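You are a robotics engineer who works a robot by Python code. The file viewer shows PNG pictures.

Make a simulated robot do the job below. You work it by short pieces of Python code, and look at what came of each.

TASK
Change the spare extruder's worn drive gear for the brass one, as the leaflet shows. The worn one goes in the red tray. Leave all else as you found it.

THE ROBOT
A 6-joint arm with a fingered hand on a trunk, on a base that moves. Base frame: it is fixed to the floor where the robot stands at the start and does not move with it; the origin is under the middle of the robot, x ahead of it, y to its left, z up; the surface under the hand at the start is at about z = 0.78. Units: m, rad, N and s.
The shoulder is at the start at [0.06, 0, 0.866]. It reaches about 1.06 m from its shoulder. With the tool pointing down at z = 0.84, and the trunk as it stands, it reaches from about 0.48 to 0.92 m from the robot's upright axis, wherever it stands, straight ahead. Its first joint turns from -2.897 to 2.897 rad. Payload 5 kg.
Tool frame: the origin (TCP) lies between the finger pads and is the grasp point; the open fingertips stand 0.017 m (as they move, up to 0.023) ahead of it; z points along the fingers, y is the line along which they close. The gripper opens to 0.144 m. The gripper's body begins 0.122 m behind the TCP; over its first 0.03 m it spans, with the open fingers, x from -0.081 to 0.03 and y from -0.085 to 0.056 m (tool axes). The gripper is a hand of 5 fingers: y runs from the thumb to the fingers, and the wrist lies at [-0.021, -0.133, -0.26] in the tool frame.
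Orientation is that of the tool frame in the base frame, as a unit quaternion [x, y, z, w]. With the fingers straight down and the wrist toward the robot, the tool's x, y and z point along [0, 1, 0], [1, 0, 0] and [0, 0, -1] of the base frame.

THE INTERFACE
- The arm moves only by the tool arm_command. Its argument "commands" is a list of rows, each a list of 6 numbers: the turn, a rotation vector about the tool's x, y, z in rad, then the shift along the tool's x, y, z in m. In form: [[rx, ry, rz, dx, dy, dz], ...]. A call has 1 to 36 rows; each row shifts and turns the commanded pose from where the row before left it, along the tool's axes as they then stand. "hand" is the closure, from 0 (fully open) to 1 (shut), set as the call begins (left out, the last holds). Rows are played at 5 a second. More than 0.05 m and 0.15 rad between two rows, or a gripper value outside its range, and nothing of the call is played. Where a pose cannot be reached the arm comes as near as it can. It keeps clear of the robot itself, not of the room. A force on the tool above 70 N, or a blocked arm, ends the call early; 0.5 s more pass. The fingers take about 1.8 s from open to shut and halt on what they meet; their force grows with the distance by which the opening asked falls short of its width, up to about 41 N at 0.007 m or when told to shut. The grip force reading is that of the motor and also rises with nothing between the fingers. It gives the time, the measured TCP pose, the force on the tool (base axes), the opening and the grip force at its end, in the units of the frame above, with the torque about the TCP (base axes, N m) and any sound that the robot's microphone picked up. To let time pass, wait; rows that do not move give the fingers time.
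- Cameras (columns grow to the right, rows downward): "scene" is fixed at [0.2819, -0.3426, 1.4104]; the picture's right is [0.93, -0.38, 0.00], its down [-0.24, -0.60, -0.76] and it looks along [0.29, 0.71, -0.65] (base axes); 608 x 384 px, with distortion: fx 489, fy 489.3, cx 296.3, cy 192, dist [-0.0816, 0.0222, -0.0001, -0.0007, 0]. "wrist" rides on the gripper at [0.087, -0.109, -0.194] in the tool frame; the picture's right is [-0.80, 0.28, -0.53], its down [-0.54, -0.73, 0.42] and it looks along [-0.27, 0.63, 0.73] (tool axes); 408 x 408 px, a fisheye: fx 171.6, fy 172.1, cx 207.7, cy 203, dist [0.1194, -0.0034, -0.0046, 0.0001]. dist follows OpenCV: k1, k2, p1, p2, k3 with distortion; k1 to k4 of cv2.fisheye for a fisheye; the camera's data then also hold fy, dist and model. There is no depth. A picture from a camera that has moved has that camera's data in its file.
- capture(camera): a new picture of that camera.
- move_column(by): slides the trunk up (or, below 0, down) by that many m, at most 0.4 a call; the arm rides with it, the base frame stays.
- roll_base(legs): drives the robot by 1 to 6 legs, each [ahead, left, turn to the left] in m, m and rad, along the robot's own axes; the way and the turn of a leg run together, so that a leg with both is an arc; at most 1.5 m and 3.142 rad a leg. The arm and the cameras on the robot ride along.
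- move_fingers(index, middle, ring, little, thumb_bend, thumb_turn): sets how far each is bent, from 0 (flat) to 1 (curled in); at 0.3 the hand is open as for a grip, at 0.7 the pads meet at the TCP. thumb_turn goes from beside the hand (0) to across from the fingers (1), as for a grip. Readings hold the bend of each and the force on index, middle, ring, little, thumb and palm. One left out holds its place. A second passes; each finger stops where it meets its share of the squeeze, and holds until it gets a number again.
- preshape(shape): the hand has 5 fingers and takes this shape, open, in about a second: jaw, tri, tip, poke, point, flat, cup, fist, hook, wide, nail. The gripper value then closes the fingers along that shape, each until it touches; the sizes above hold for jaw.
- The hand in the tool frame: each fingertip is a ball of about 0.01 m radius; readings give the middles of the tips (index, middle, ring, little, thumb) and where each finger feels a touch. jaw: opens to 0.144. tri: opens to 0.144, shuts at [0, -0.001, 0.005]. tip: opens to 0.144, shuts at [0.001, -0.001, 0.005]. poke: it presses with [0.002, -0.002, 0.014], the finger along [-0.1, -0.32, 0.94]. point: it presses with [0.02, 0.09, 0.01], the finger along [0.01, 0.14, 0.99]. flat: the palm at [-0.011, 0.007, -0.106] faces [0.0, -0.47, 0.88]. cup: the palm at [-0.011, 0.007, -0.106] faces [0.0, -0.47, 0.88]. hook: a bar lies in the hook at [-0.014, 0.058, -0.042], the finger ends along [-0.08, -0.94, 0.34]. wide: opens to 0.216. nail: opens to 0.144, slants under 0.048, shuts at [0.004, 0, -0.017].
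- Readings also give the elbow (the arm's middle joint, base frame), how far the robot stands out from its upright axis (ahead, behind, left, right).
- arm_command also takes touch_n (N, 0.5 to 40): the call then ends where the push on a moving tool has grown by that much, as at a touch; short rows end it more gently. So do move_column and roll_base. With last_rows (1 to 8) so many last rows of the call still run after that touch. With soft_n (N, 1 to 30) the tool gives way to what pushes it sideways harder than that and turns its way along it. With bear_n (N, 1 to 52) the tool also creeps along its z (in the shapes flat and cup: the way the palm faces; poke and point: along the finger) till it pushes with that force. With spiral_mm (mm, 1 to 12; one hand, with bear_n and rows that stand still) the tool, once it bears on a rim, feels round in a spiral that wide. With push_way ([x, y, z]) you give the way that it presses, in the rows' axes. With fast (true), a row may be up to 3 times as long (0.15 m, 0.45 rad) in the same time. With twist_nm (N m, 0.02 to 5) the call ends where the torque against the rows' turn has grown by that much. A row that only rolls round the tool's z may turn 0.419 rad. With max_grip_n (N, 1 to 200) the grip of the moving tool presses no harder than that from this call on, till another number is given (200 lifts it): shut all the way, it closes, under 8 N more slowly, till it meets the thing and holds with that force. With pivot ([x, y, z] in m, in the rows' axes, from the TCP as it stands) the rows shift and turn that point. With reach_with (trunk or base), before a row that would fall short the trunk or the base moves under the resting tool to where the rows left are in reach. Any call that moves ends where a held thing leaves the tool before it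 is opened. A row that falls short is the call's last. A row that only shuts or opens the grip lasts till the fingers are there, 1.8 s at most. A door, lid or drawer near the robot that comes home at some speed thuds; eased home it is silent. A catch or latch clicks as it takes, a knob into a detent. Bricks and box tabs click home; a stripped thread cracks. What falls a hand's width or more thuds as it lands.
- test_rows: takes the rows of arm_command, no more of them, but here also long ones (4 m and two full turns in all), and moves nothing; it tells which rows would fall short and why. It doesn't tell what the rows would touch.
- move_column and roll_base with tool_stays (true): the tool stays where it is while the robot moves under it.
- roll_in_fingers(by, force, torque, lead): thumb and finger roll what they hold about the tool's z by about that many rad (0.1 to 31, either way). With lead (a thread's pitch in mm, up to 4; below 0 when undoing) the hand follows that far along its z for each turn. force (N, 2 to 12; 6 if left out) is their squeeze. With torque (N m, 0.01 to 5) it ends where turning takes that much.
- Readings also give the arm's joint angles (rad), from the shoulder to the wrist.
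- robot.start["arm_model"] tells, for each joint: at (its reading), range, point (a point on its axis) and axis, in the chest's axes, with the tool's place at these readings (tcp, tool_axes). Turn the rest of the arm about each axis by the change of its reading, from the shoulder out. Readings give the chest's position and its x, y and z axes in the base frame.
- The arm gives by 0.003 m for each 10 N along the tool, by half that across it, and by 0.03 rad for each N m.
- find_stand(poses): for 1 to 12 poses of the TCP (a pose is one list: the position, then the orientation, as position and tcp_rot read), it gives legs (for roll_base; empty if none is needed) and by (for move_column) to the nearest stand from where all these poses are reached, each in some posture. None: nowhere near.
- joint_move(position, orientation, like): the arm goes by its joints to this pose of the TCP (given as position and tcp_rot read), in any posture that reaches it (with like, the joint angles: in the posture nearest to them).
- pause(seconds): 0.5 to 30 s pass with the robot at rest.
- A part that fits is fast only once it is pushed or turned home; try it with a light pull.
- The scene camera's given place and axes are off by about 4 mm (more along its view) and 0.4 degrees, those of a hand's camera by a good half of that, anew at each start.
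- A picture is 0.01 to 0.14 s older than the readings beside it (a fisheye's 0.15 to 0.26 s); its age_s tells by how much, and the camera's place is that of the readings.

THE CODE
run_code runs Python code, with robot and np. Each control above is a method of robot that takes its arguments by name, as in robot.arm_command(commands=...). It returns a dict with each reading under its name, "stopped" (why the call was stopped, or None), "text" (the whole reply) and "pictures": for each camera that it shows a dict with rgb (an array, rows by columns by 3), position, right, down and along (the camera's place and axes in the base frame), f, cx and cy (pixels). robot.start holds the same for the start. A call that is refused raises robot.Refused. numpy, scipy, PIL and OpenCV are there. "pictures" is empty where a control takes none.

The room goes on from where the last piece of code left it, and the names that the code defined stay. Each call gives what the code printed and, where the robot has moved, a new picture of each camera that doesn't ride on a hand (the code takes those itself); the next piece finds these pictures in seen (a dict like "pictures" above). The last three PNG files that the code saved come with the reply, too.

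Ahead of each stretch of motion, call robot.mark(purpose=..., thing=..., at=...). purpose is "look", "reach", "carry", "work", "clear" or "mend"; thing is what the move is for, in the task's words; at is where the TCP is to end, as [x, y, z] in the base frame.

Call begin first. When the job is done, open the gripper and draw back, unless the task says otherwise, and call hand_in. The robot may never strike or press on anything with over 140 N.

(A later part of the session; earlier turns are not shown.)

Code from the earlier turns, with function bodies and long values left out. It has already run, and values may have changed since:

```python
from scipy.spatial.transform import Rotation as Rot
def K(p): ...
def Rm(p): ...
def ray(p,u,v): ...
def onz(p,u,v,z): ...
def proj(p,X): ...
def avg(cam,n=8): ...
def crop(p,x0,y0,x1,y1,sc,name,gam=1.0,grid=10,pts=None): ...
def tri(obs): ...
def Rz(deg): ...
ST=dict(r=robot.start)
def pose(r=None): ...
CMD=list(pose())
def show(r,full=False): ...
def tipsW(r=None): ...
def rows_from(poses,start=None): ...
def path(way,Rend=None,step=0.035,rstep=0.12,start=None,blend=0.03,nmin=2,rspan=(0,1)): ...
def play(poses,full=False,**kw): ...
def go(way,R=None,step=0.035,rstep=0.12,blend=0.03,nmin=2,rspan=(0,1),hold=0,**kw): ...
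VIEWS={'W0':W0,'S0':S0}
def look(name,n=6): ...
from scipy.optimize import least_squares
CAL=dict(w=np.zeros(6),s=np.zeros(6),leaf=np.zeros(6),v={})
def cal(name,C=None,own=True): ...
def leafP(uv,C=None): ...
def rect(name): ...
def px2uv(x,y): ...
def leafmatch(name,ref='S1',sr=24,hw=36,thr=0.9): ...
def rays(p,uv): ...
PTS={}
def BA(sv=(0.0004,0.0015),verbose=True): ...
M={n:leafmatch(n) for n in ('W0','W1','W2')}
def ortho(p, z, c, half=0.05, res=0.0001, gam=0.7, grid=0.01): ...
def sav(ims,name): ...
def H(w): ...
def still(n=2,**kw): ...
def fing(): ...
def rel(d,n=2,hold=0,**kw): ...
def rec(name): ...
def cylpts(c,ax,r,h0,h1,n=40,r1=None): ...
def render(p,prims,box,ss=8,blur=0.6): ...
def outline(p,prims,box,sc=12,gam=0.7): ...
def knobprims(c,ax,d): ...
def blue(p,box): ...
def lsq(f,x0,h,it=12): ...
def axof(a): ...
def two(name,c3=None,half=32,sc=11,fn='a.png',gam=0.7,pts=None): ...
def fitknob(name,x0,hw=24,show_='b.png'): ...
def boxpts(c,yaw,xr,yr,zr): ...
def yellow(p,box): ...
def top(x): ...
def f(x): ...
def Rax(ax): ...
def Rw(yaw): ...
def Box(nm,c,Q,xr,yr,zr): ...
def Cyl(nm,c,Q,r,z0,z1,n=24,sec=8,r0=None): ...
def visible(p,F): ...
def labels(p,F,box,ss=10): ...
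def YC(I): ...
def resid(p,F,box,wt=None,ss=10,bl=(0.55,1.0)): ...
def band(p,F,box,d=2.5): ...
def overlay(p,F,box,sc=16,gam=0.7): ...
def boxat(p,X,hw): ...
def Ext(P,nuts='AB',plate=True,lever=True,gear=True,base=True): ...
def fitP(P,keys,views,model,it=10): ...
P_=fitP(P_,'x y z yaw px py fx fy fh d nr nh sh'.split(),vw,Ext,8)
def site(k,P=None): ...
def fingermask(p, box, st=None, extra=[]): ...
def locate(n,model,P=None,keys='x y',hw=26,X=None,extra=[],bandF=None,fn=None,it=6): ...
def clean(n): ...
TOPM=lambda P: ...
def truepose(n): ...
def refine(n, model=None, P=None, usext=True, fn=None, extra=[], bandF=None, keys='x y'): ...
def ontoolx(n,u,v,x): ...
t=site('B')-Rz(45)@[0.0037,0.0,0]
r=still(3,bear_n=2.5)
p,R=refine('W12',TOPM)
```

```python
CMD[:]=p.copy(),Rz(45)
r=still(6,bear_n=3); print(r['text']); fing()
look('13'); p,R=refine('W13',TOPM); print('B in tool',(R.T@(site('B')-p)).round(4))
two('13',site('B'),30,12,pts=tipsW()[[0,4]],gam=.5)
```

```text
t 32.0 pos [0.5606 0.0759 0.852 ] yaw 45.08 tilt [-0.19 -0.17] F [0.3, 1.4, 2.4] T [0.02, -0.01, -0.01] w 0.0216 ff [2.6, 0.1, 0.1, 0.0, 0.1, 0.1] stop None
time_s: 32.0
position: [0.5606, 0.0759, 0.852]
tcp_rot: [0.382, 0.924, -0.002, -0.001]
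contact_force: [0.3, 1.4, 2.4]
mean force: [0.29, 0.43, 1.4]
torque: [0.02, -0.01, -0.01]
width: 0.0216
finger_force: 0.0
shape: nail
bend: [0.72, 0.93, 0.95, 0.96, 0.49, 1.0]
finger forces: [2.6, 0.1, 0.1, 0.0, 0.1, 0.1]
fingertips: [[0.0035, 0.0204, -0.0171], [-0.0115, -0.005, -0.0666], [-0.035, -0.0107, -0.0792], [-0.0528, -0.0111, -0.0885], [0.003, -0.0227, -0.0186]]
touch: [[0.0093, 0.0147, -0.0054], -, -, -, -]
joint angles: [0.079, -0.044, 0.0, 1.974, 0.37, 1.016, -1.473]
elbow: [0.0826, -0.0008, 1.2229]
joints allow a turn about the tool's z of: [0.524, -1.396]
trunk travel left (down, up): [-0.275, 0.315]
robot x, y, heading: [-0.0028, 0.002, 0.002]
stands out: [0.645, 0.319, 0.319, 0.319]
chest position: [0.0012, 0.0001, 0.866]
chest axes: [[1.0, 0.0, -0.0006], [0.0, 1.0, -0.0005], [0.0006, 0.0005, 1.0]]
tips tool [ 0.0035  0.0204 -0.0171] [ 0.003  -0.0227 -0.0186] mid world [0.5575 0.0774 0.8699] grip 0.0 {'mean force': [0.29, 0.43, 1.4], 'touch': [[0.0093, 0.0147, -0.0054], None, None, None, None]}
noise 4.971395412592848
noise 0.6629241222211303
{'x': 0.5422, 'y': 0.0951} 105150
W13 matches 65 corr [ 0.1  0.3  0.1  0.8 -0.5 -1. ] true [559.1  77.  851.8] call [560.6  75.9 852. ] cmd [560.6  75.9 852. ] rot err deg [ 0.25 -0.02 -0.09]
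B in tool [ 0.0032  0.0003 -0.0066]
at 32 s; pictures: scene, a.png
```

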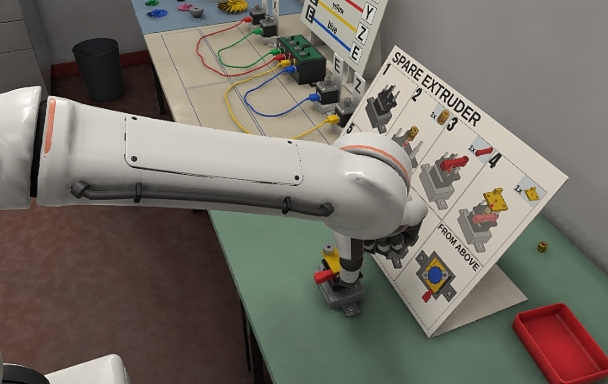

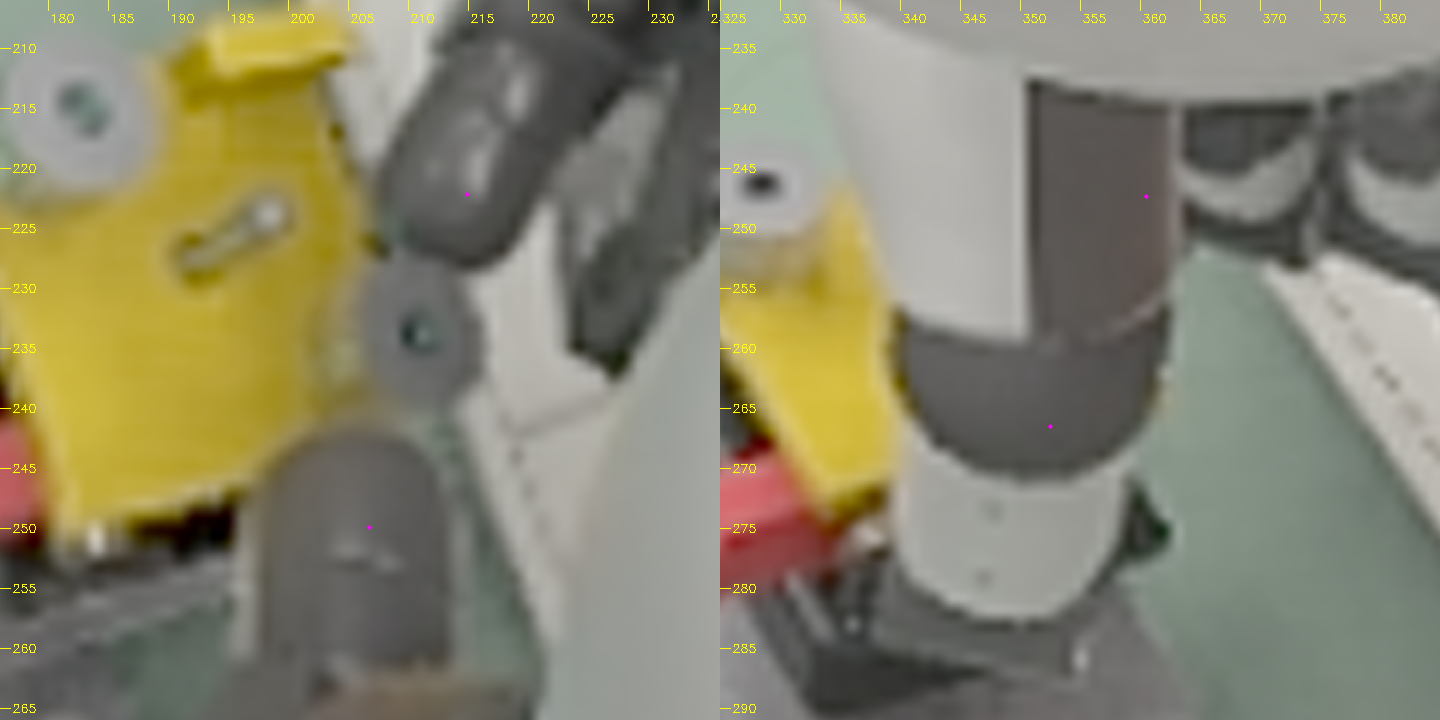

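```python
CMD[:]=p.copy(),Rz(45)
robot.mark(purpose='reach',thing='thumb nut (far right)',at=[0.559,0.077,0.852])
r=still(3,hand=1,max_grip_n=6,bear_n=3); print(r['text']); fing()
look('14'); p,R=refine('W14',TOPM); print('B in tool',(R.T@(site('B')-p)).round(4))
two('14',site('B'),30,12,pts=tipsW()[[0,4]],gam=.5)
```

```text
t 33.5 pos [0.5591 0.0769 0.8516] yaw 45.08 tilt [-0.34 -0.23] F [3.2, 3.2, 1.5] T [-0.02, 0.04, 0.0] w 0.0156 ff [7.6, 0.0, 0.0, 0.0, 2.7, 0.0] stop None
time_s: 33.5
position: [0.5591, 0.0769, 0.8516]
tcp_rot: [0.382, 0.924, -0.003, -0.002]
contact_force: [3.2, 3.2, 1.5]
mean force: [2.85, 1.99, 1.81]
torque: [-0.02, 0.04, 0.0]
width: 0.0156
finger_force: 6.0
shape: nail
bend: [0.73, 0.98, 1.0, 1.0, 0.52, 1.0]
finger forces: [7.6, 0.0, 0.0, 0.0, 2.7, 0.0]
fingertips: [[0.0041, 0.0178, -0.0157], [-0.0115, -0.0063, -0.0785], [-0.0352, -0.0092, -0.0873], [-0.0517, -0.009, -0.0978], [0.003, -0.0168, -0.0188]]
touch: [[0.0038, 0.0104, -0.0134], -, -, -, [0.0031, -0.0083, -0.0191]]
joint angles: [0.077, -0.042, 0.0, 1.974, 0.368, 1.014, -1.47]
elbow: [0.0826, -0.0008, 1.2229]
joints allow a turn about the tool's z of: [0.524, -1.396]
trunk travel left (down, up): [-0.275, 0.315]
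robot x, y, heading: [-0.0028, 0.002, 0.002]
stands out: [0.646, 0.319, 0.319, 0.319]
chest position: [0.0014, 0.0002, 0.866]
chest axes: [[1.0, 0.0, -0.0008], [0.0, 1.0, -0.0006], [0.0008, 0.0006, 1.0]]
tips tool [ 0.0041  0.0178 -0.0157] [ 0.003  -0.0168 -0.0188] mid world [0.557  0.0798 0.8689] grip 6.0 {'mean force': [2.85, 1.99, 1.81], 'touch': [[0.0038, 0.0104, -0.0134], None, None, None, [0.0031, -0.0083, -0.0191]]}
noise 3.4670640617244852
noise 0.6631146157282594
{'x': 0.5422, 'y': 0.0951} 98888
W14 matches 65 corr [ 0.2 -0.7 -0.5 -0.6 -0.9 -0.9] true [559.5  77.6 851.2] call [559.1  76.9 851.6] cmd [559.1  76.9 851.6] rot err deg [ 0.28 -0.06 -0.12]
B in tool [ 0.0031 -0.0004 -0.0073]
at 34 s; pictures: scene, a.png
```

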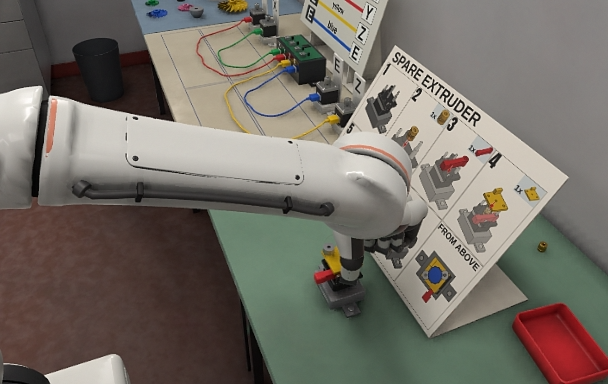

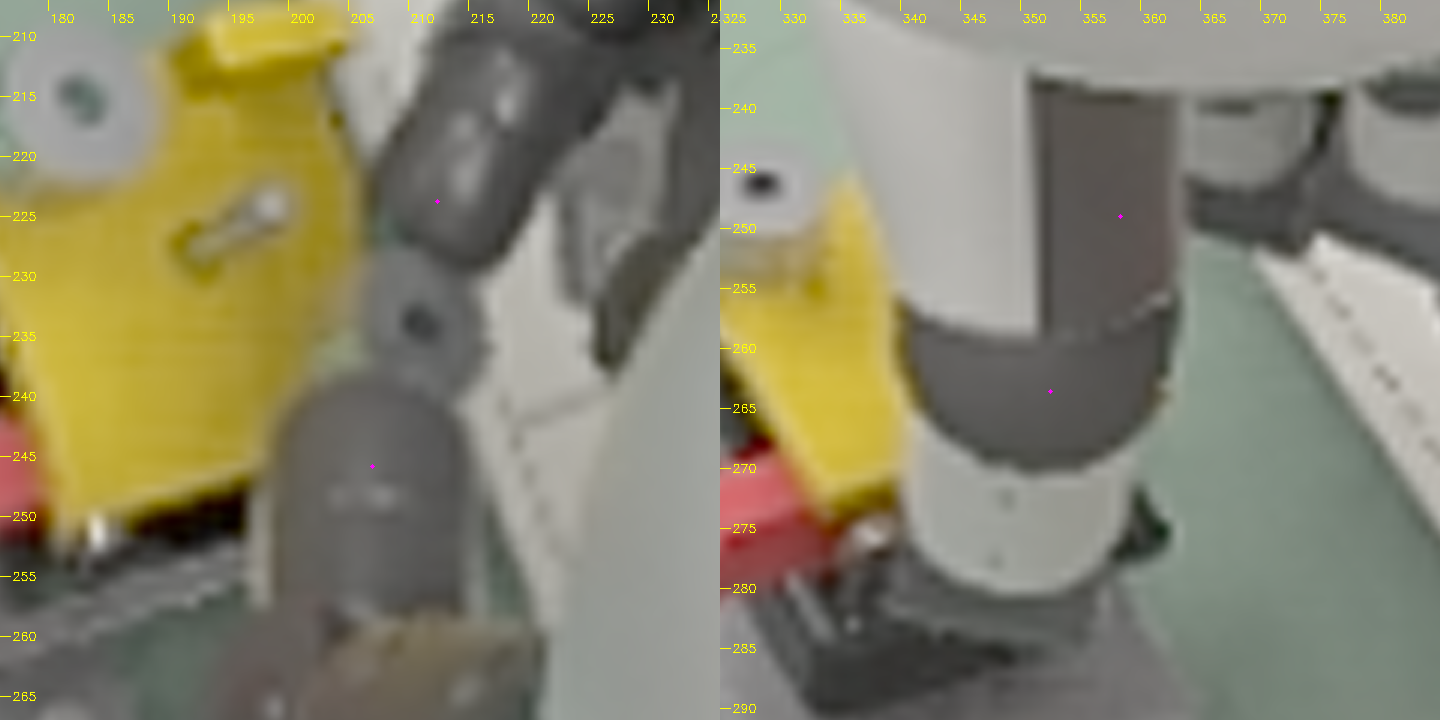

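```python
CMD[:]=p.copy(),Rz(45)
robot.mark(purpose='work',thing='thumb nut (far right)',at=[0.56,0.078,0.858])
r=go([CMD[0]+Rz(45)@[0,0.0008,-0.0006]],nmin=1); fing()
r=show(robot.roll_in_fingers(by=-6.3,force=6,lead=-1.0),True); fing()
look('15'); p,R=refine('W15',lambda P:Ext(P,nuts='A',lever=False,base=False)); print('B in tool',(R.T@(site('B')-p)).round(4))
two('15',site('B'),30,12,pts=tipsW()[[0,4]],gam=.5)
```

```text
t 34.1 pos [0.5591 0.0771 0.8516] yaw 45.08 tilt [-0.34 -0.23] F [3.3, 1.4, 1.2] T [-0.01, 0.04, -0.03] w 0.0156 ff [7.3, 0.0, 0.0, 0.1, 2.7, 0.0] stop None
tips tool [ 0.0041  0.0178 -0.0157] [ 0.003  -0.0168 -0.0188] mid world [0.557  0.08   0.8689] grip 6.2 {'touch': [[0.0039, 0.0111, -0.0143], None, None, None, [0.0025, -0.0081, -0.019]]}
time_s: 75.1
position: [0.5644, 0.0895, 0.8631]
tcp_rot: [0.255, 0.967, -0.001, 0.004]
contact_force: [0.7, 2.3, -0.2]
mean force: [1.28, 2.64, 0.26]
torque: [-0.05, 0.02, 0.01]
width: 0.0
finger_force: 16.6
shape: nail
bend: [0.75, 1.0, 1.0, 1.0, 0.57, 1.0]
finger forces: [0.1, 0.1, 0.0, 0.0, 0.0, 0.1]
fingertips: [[0.0044, 0.0064, -0.0151], [-0.0121, -0.0034, -0.0845], [-0.035, -0.0067, -0.0929], [-0.0519, -0.0085, -0.0997], [0.002, -0.0087, -0.0189]]
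joint angles: [0.08, 0.04, 0.0, 1.855, 0.339, 1.229, -1.77]
elbow: [0.1122, -0.0061, 1.219]
trunk travel left (down, up): [-0.275, 0.315]
robot x, y, heading: [-0.0028, 0.002, 0.002]
stands out: [0.655, 0.319, 0.319, 0.319]
chest position: [0.0014, 0.0002, 0.8659]
chest axes: [[1.0, 0.0001, -0.0008], [-0.0001, 1.0, -0.0006], [0.0008, 0.0006, 1.0]]
fingers rolled: -2.391
strokes: 4
stopped: the grip shut on nothing
tips tool [ 0.0044  0.0064 -0.0151] [ 0.002  -0.0087 -0.0189] mid world [0.5609 0.0901 0.8801] grip 16.6 {'mean force': [1.28, 2.64, 0.26]}
noise 3.4992401207392256
noise 0.6641886010879542
{'x': 0.5425, 'y': 0.0953} 98094
W15 matches 51 corr [-0.1 -0.3  0.2  2.1 -1.4 -2.6] true [562.9  90.4 862.6] call [564.4  89.5 863.1] cmd [560.1  78.2 851.8] rot err deg [-0.12 -0.51 15.43]
B in tool [-0.0002 -0.0124  0.0042]
at 75 s; pictures: scene, a.png
```

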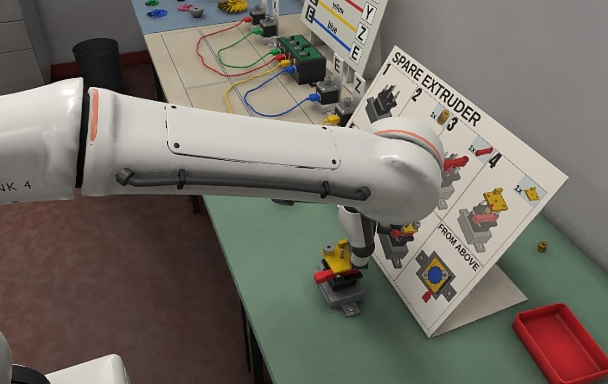

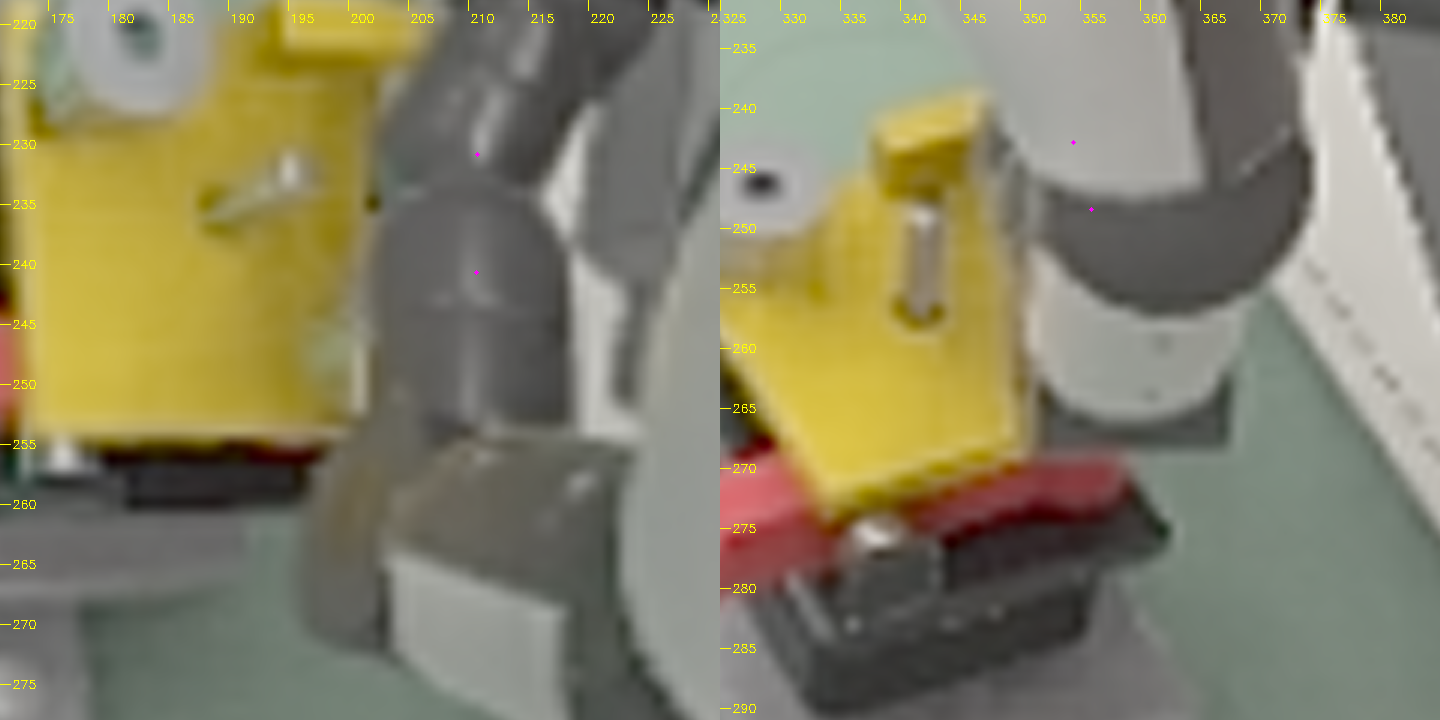

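```python
def Rt(yaw,tx=0,ty=0): return Rz(yaw)@Rot.from_euler('x',tx,degrees=True).as_matrix()@Rot.from_euler('y',ty,degrees=True).as_matrix()
CMD[:]=p.copy(),R.copy()
def test(way,R,**k):
    r=robot.test_rows(commands=rows_from(path(way,R,**k))[:36]); print(r['text'].split('fingertips at')[0].strip()[:420])
for k,yaw in (('B',75),('B',90),('B',0),('B',-10),('A',-105),('A',-90),('A',65),('A',0)):
    Q=Rt(yaw,-6); print(k,yaw,end=': '); test([site(k)-Q@[0.0035,0,-0.006]],Q)
print(proj(cal('W15'),site('B')),proj(cal('W15'),site('B')+[0,0,.0135]))
sav([overlay(cal('W15'),TOPM(P_),(165,210,225,270),12,.5),overlay(cal('S15'),TOPM(P_),(318,225,378,285),12,.5)],'a.png')
crop(VIEWS['W15'],0,0,408,408,3,'b.png',0.8,50)
```

```text
B 75: every row is in reach
B 90: every row is in reach
B 0: every row is in reach
B -10: every row is in reach
A -105: every row is in reach
A -90: every row is in reach
A 65: every row is in reach
A 0: every row is in reach
[[200.6651419 247.5324422]] [[205.98988649 245.25188756]]
at 75 s; pictures: scene, a.png, b.png
```

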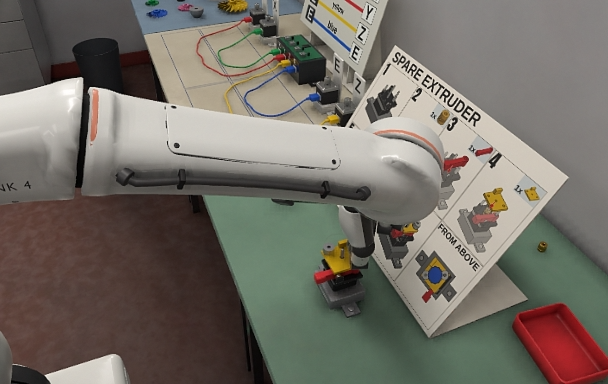

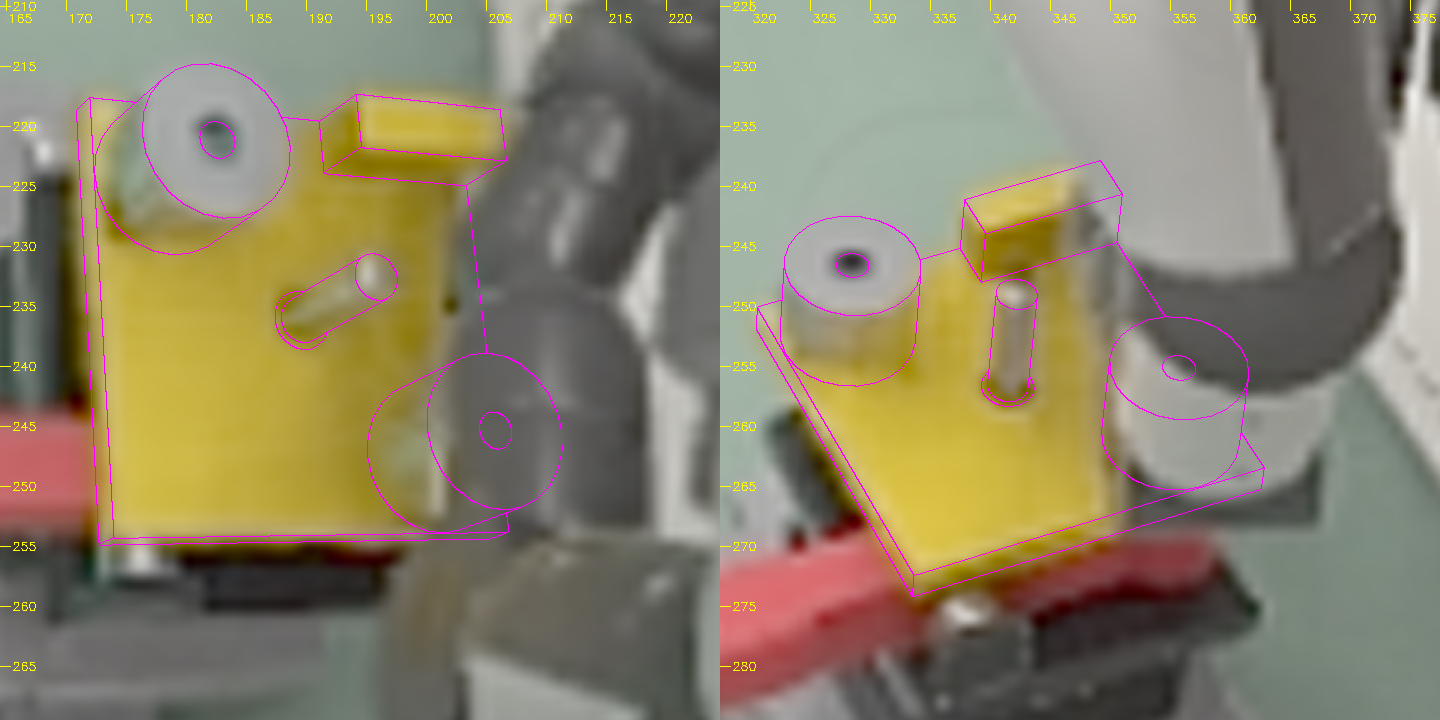

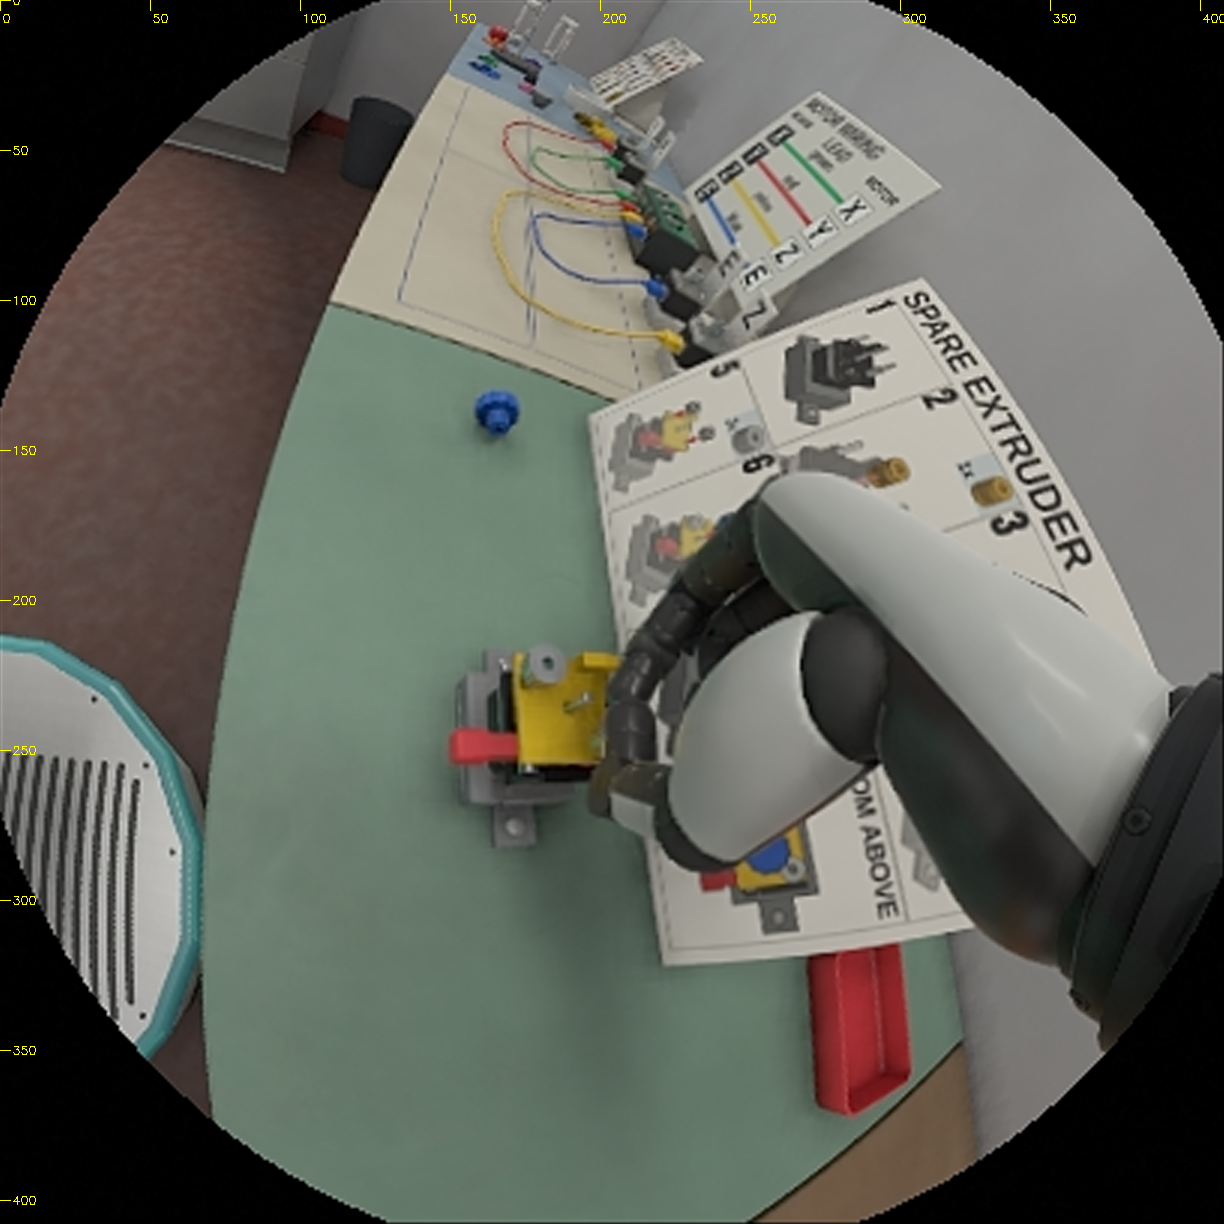

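```python
robot.mark(purpose='mend',thing='thumb nut (far right)',at=[0.56,0.078,0.852])
r=play([(CMD[0]+[0,0,0.003],CMD[1]),(CMD[0]+[0,0,0.008],CMD[1])])
Q=Rt(75,-5); PIN=np.array([0.0035,0.0,-0.017])
def tcp_for(X,Q,pin=None): return np.array(X)-Q@(PIN if pin is None else np.array(pin))
B=site('B')
r=go([tcp_for([B[0],B[1],0.888],Q)],Q,step=0.01,rstep=0.08,hand=H(0.023),hold=1); fing()
look('16'); p,R=refine('W16',lambda P:Ext(P,nuts='A',lever=False,base=False)); print('B in tool',(R.T@(site('B')+[0,0,.01]-p)).round(4))
sav([overlay(cal('W16'),TOPM(P_),(165,210,225,270),12,.5),overlay(cal('S16'),TOPM(P_),(318,225,378,285),12,.5)],'a.png')
```

```text
t 76.0 pos [0.5625 0.0895 0.8701] yaw 60.45 tilt [ 0.41 -0.23] F [0.4, 0.0, 0.2] T [0.0, 0.04, 0.01] w 0.0 ff [0.0, 0.0, 0.0, 0.0, 0.0, 0.1] stop None
t 77.5 pos [0.561  0.0799 0.8717] yaw 75.30 tilt [1.65 4.75] F [-1.0, 0.2, -0.2] T [-0.04, 0.0, -0.02] w 0.0242 ff [0.0, 0.0, 0.1, 0.1, 0.0, 0.0] stop None
tips tool [ 0.0044  0.0231 -0.0144] [ 0.0027 -0.0238 -0.0182] mid world [0.557  0.0791 0.8879] grip 0.0 {}
noise 3.284840176457148
noise 0.6631089270258039
{'x': 0.5437, 'y': 0.0951} 122532
W16 matches 27 corr [ 0.2 -0.7  0.5  1.7 -0.3 -5.8] true [561.5  78.7 872.2] call [561.   79.9 871.7] cmd [560.8  80.  871.1] rot err deg [ 0.02 -0.28 -0.03]
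B in tool [ 0.0045 -0.0007  0.0037]
at 78 s; pictures: scene, a.png
```

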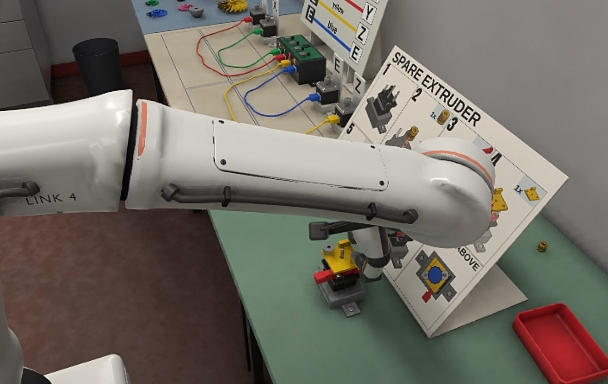

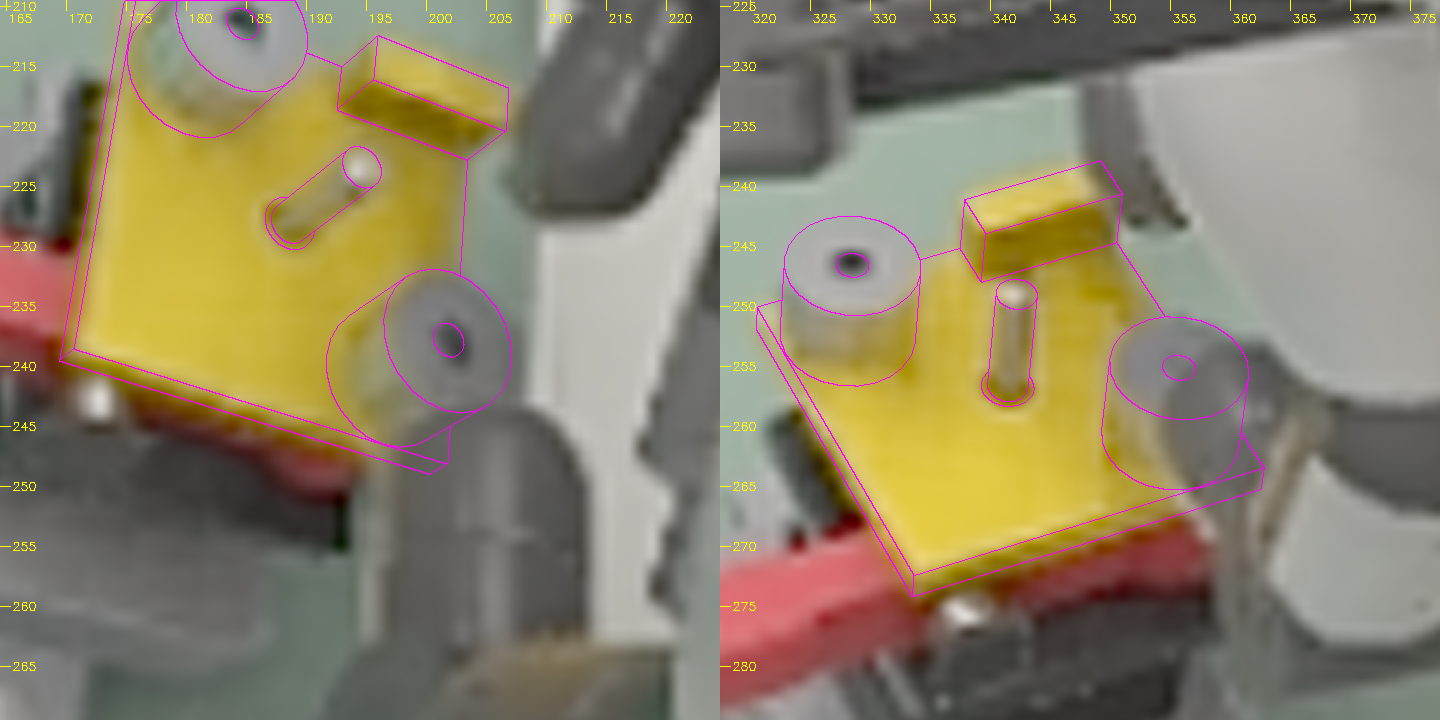

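```python
A_ONLY=lambda P:Ext(P,nuts='A',lever=False,base=False)
for n in ('W10','W15','W16'):
    Q_=locate(n,TOPM); PTS['ext'].append((n,tuple(proj(cal(n),site('C',Q_))[0]),0.15))
for n in ('W11','W12','W13','W14'): M.pop(n)
for n in ('W15','W16'): M[n]=leafmatch(n,thr=0.85); clean(n); print(len(M[n]))
X=BA(sv=(0.0009,0.0015))['ext']; P_.update(x=X[0],y=X[1],z=X[2])
p,R=truepose('W16'); print(p,CMD[0],'B in tool',(R.T@(site('B')+[0,0,.01]-p)).round(4))
```

```text
{'x': 0.5421, 'y': 0.0952} 112310
{'x': 0.5421, 'y': 0.0953} 94644
{'x': 0.5425, 'y': 0.0953} 77482
51
34
{'W0': 0.09, 'W1': 0.09, 'W2': 0.12, 'W3': 0.07, 'W5': 0.05, 'W6': 0.08, 'W7': 0.08, 'W8': 0.07, 'W9': 0.05, 'W10': 0.06, 'W15': 0.08, 'W16': 0.09, 'ext:S8': [0.02, -0.04], 'ext:W8': [0.08, -0.08], 'ext:W9': [0.02, -0.01], 'ext:W10': [-0.01, -0.05], 'ext:W15': [-0.07, 0.01], 'ext:W16': [-0.2, 0.04]}
w [-0.   0.7 -0.  -1.6  1.1 -2.8] s [-2.  -0.4 -1.5  1.8 10.5 -1.8]
W0 [-0.32 -0.64  0.23 -1.01 -0.06  0.25]
W1 [-0.63 -0.71 -0.91 -0.47  0.67 -0.17]
W10 [ 0.08 -0.45  0.72  1.01  0.26 -0.72]
W15 [-0.2  -0.09  0.14  0.36 -0.55 -1.22]
W16 [ 0.13  0.04 -0.01  0.89 -0.51 -4.89]
W2 [-0.55  2.22  1.32  2.15  0.01  0.66]
W3 [ 0.76  0.46  0.25 -1.33  0.49  1.43]
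W5 [-0.19  1.41 -0.17  0.36 -0.19  0.26]
W6 [ 0.21 -0.01 -0.92  0.35  0.55  0.91]
W7 [ 0.04  0.01 -0.71  0.47  0.45  0.97]
W8 [ 0.73 -2.36  0.23 -0.9  -0.    0.64]
W9 [ 0.17  0.18 -0.15 -0.39  0.16 -0.13]
ext [0.5419 0.0948 0.8588]
[0.56135068 0.07945493 0.87166876] [0.5608195  0.08002248 0.87106469] B in tool [ 0.0042 -0.0017  0.0027]
at 78 s; pictures: none, as the robot has not moved
```

```python
CMD[0]=0.5*(CMD[0]+p)
Q=Rt(75,-8); B=site('B')
r=go([tcp_for([B[0],B[1],0.8682],Q)],Q,step=0.006,rstep=0.04,rspan=(0,0.6)); fing()
r=still(2,hand=1,max_grip_n=8); fing()
look('17'); p,R=refine('W17',TOPM); print('B in tool',(R.T@(site('B')+[0,0,.01]-p)).round(4))
def touchW(p,R): 
    t=ST['r'].get('touch'); 
    if t: print('touch world',[(p+R@np.array(x)).round(4) for x in t if x is not None])
touchW(p,R)
two('17',site('B'),30,12,pts=tipsW()[[0,4]],gam=.5)
```

```text
t 79.0 pos [0.5619 0.0784 0.8519] yaw 75.28 tilt [2.47 7.52] F [-0.1, -0.8, 2.6] T [0.04, -0.01, -0.01] w 0.0243 ff [2.1, 0.0, 0.0, 0.1, 0.1, 0.0] stop None
tips tool [ 0.005   0.022  -0.0161] [ 0.0027 -0.0238 -0.0182] mid world [0.5572 0.0763 0.8687] grip 0.0 {'touch': [[0.0042, 0.0362, -0.0103], None, None, None, None]}
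t 80.9 pos [0.5612 0.0789 0.8517] yaw 75.28 tilt [2.46 7.41] F [1.1, 1.7, -0.8] T [0.03, 0.03, -0.04] w 0.0147 ff [7.0, 0.0, 0.1, 0.0, 4.2, 0.1] stop None
tips tool [ 0.0044  0.0188 -0.0158] [ 0.0034 -0.0155 -0.0192] mid world [0.5571 0.0792 0.8692] grip 8.2 {'mean force': [0.6, 0.67, 0.95], 'touch': [[0.0052, 0.0147, -0.0166], None, None, None, [0.0021, -0.0061, -0.0162]]}
noise 3.5547848800726802
noise 0.6636714859496612
{'x': 0.542, 'y': 0.0948} 94192
W17 matches 35 corr [ 0.1  1.3  0.6  0.6 -0.7 -1.5] true [560.8  80.6 851.3] call [561.2  78.9 851.7] cmd [560.9  80.5 851.4] rot err deg [-0.13 -0.36  0.02]
B in tool [ 0.0033  0.     -0.0177]
touch world [array([0.5588, 0.0938, 0.8698]), array([0.5565, 0.0731, 0.8665])]
at 81 s; pictures: scene, a.png
```

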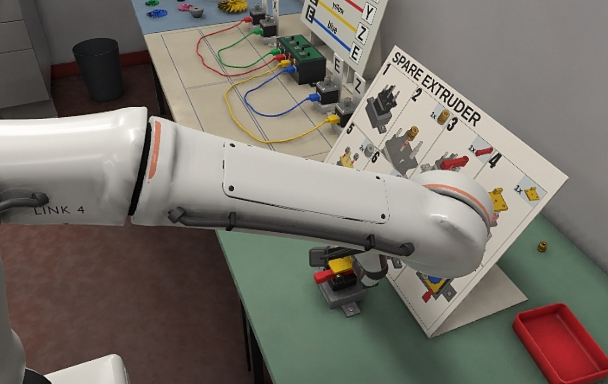

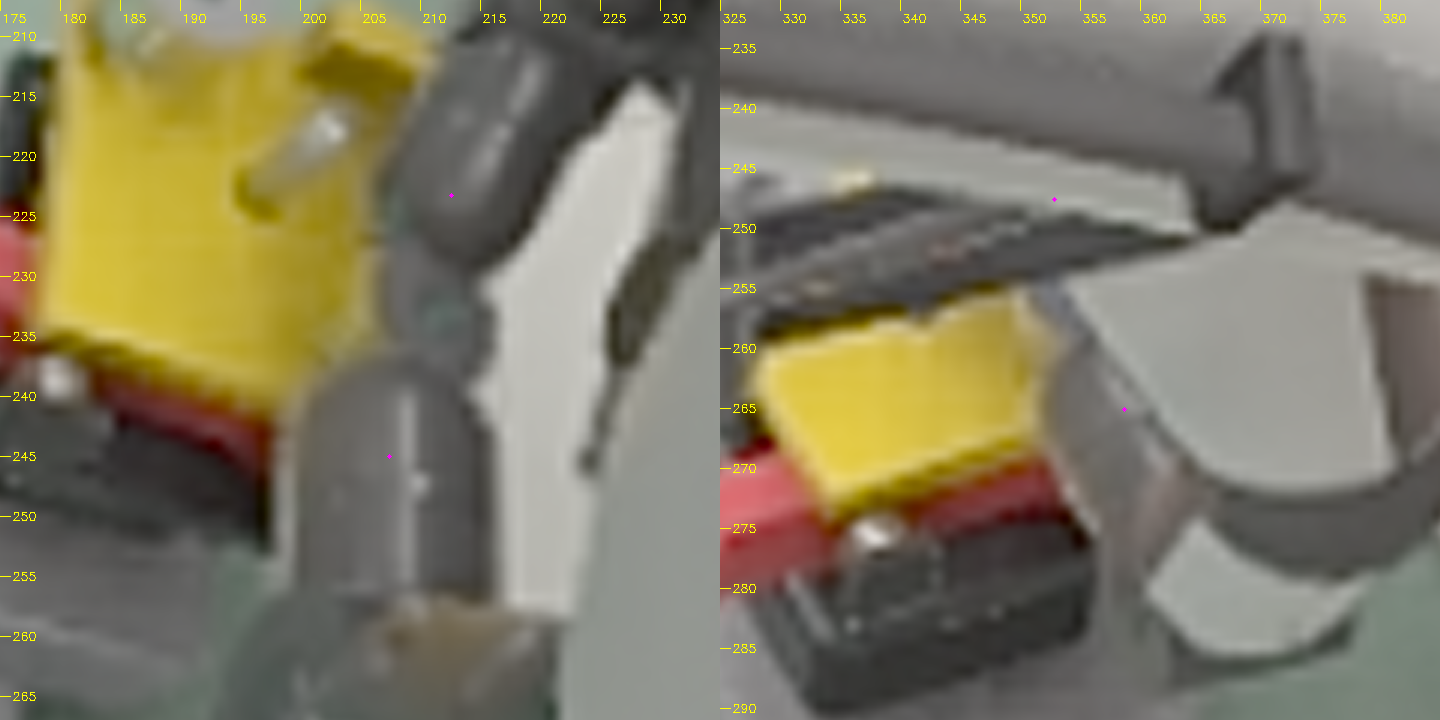

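```python
robot.mark(purpose='work',thing='thumb nut (far right)',at=[0.561,0.08,0.852])
r=show(robot.roll_in_fingers(by=-3.2,force=6),True); fing()
look('18'); p,R=refine('W18',A_ONLY); print('B in tool',(R.T@(site('B')+[0,0,.01]-p)).round(4)); touchW(p,R)
sav([overlay(cal('W18'),TOPM(P_),(175,200,235,260),12,.5),overlay(cal('S18'),TOPM(P_),(318,225,378,285),12,.5)],'a.png')
```

```text
time_s: 95.5
position: [0.561, 0.0784, 0.8522]
tcp_rot: [0.128, 0.989, 0.068, 0.012]
contact_force: [1.3, -0.5, 0.4]
torque: [0.02, -0.03, 0.04]
width: 0.0222
finger_force: 0.0
shape: nail
bend: [0.72, 0.93, 0.95, 0.96, 0.49, 1.0]
finger forces: [0.3, 0.1, 0.0, 0.0, 0.0, 0.0]
fingertips: [[0.0044, 0.0231, -0.0163], [-0.0118, -0.0049, -0.0678], [-0.0354, -0.0105, -0.0785], [-0.0516, -0.0104, -0.088], [0.0026, -0.0192, -0.0197]]
touch: [[0.0037, 0.0372, -0.0111], -, -, -, -]
joint angles: [0.185, 0.147, 0.0, 1.812, 0.41, 1.478, -2.234]
elbow: [0.1479, -0.0163, 1.2106]
trunk travel left (down, up): [-0.275, 0.315]
robot x, y, heading: [-0.0028, 0.002, 0.002]
stands out: [0.651, 0.319, 0.319, 0.319]
chest position: [0.0015, -0.0, 0.866]
chest axes: [[1.0, 0.0, -0.0009], [0.0, 1.0, -0.0003], [0.0009, 0.0003, 1.0]]
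fingers rolled: -3.176
strokes: 7
stopped: it turns too hard, or the strokes slip, at about 0.16 N m
tips tool [ 0.0044  0.0231 -0.0163] [ 0.0026 -0.0192 -0.0197] mid world [0.5574 0.0788 0.8703] grip 0.0 {'touch': [[0.0037, 0.0372, -0.0111], None, None, None, None]}
noise 1.5213490718775264
noise 0.6635613772279196
{'x': 0.5424, 'y': 0.0947} 111328
W18 matches 34 corr [-1.8  1.  -0.5  0.6 -0.6 -2.5] true [560.6  79.9 851.8] call [561.   78.4 852.2] cmd [560.9  80.5 851.4] rot err deg [-0.05 -0.26  0.03]
B in tool [ 0.0033  0.0007 -0.0171]
touch world [array([0.566 , 0.1149, 0.8679])]
at 96 s; pictures: scene, a.png
```

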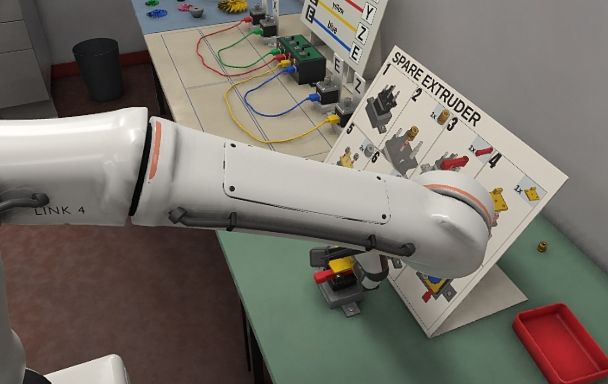

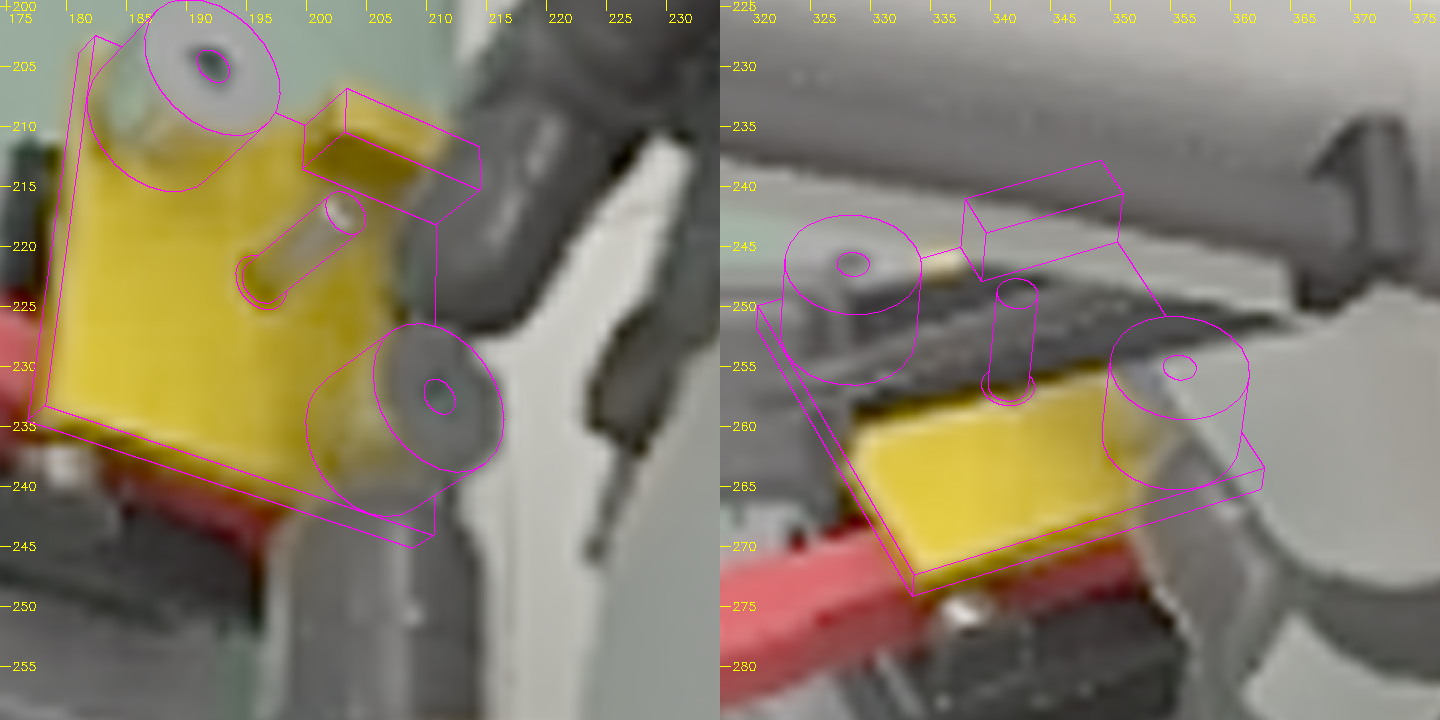

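```python
def ExtN(P,nuts='AB'):
    F=Ext(P,nuts='',lever=False,base=False); Q=Rw(P['yaw'])
    for k in nuts:
        X=site(k,P)+[P.get('dx'+k,0),P.get('dy'+k,0),P.get('up'+k,0)]
        F+=Cyl('n'+k,X,Q,P['nr'],0,P['nh'])+Cyl('h'+k,X,Q,.002,P['nh'],P['nh'])
    return F
P_.update(upA=0.,upB=0.)
def nutrise(n,k='B',P=None,nuts='AB',up0=None,fn=None):
    P=dict(P or P_); p=cal(n)
    if up0 is not None: P['up'+k]=up0
    X=site(k,P)+[0,0,P['nh']+P['up'+k]]; b=boxat(p,X,11); Q=Rw(0)
    w=band(p,Cyl('n',X,Q,P['nr']+.001,0,0),b)
    if n[0]=='W':
        st=p['state']; pp,RR=truepose(n); t=np.array(st['fingertips'])@RR.T+pp
        gy,gx=np.mgrid[b[1]:b[3],b[0]:b[2]]
        for i,rr in ((0,7.5),(4,9.5)):
            c=proj(p,t[i])[0]; w=w*(np.hypot(gx-c[0],gy-c[1])>rr)
    best=[]
    for u in np.arange(-.002,.0021,.0002):
        P2=dict(P);P2['up'+k]=P['up'+k]+u; r=resid(p,ExtN(P2,nuts),b,w); best.append((r@r,P2['up'+k]))
    c=np.array(best); i=c[:,0].argmin(); s=slice(max(0,i-4),i+5); a=np.polyfit(c[s,1],c[s,0],2); u=-a[1]/2/a[0]
    print(n,k,'rise mm %.2f (%.1f)'%(u*1000,c[i,1]*1000))
    if fn: P['up'+k]=u; sav(overlay(p,ExtN(P,nuts),boxat(p,X,22),16,.5),fn)
    return u
for n in ('S8','W8','W9','W10','W12','W13','W16','W18'):
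    nutrise(n,'B'); nutrise(n,'A')
```

```text
S8 B rise mm -0.05 (0.0)
S8 A rise mm 0.09 (0.2)
W8 B rise mm -0.43 (-0.4)
W8 A rise mm -0.04 (-0.2)
W9 B rise mm 0.93 (0.8)
W9 A rise mm -0.04 (0.0)
W10 B rise mm -0.16 (-0.2)
W10 A rise mm 0.27 (0.2)
W12 B rise mm -1.85 (-1.8)
W12 A rise mm -2.21 (-2.0)
W13 B rise mm -0.18 (-0.2)
W13 A rise mm -0.46 (-0.6)
W16 B rise mm 1.01 (2.0)
W16 A rise mm 0.26 (0.4)
W18 B rise mm 0.41 (0.4)
W18 A rise mm -0.08 (0.0)
at 96 s; pictures: none, as the robot has not moved
```

```python
def arc(X,yaw0,yaw1,z0,z1,tx,dmax=8.0,pin=None):
    n=max(1,int(np.ceil(abs(yaw1-yaw0)/dmax))); out=[]
    for i in range(1,n+1):
        f=i/n; Q=Rt(yaw0+(yaw1-yaw0)*f,tx if np.isscalar(tx) else tx[0]+(tx[1]-tx[0])*f); out.append((tcp_for([X[0],X[1],z0+(z1-z0)*f],Q,pin),Q))
    return out
def tqz(X):
    r=ST['r']; p=CMD[0]; F=np.array(r['contact_force']); T=np.array(r['torque'])+np.cross(p-np.array(X),F); return round(float(T[2]),3)
CMD[0]=0.5*(CMD[0]+p); B=site('B')
r=play(arc(B,75,25,0.8685,0.8685,(-8,-6))); fing()
r=still(2,hand=1,max_grip_n=22); fing(); touchW(*CMD); print('Tz',tqz(B))
look('19'); p,R=refine('W19',A_ONLY); print('B in tool',(R.T@(site('B')+[0,0,.01]-p)).round(4)); touchW(p,R)
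two('19',site('B'),30,12,pts=tipsW()[[0,4]],gam=.5)
```

```text
t 97.4 pos [0.5605 0.0733 0.8529] yaw 25.05 tilt [5.98 2.57] F [-0.1, -6.0, -0.2] T [0.03, 0.01, 0.13] w 0.0227 ff [0.0, 0.0, 0.0, 0.0, 6.8, 0.1] stop None
tips tool [ 0.0031  0.0221 -0.0146] [ 0.0006 -0.0242 -0.0168] mid world [0.5571 0.0738 0.8684] grip 0.0 {'touch': [None, None, None, None, [0.0075, -0.0177, -0.0057]]}
t 100.3 pos [0.5622 0.0735 0.8508] yaw 24.96 tilt [5.92 2.47] F [7.1, -7.1, 0.0] T [0.15, 0.14, -0.03] w 0.0114 ff [17.2, 0.1, 0.1, 0.0, 16.4, 0.0] stop None
tips tool [ 0.0046  0.0162 -0.0167] [-0.001  -0.0133 -0.0202] mid world [0.5608 0.0749 0.8693] grip 21.8 {'mean force': [1.97, -7.4, 0.22], 'touch': [[0.0064, 0.0097, -0.0169], None, None, None, [0.0033, -0.0065, -0.0184]]}
touch world [array([0.5644, 0.0858, 0.8694]), array([0.551 , 0.0761, 0.8692])]
Tz -0.035
noise 3.988106920392503
noise 0.6632431843102485
{'x': 0.5414, 'y': 0.0949} 110662
W19 matches 81 corr [1.1 0.1 0.3 1.2 1.4 0.7] true [562.9  73.2 851.8] call [562.2  73.5 850.8] cmd [560.   76.7 851.6] rot err deg [ 0.13 -0.52 -0.02]
B in tool [ 0.0078 -0.0011 -0.0173]
touch world [array([0.5672, 0.0823, 0.8697]), array([0.5538, 0.0726, 0.8693])]
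at 100 s; pictures: scene, a.png
```

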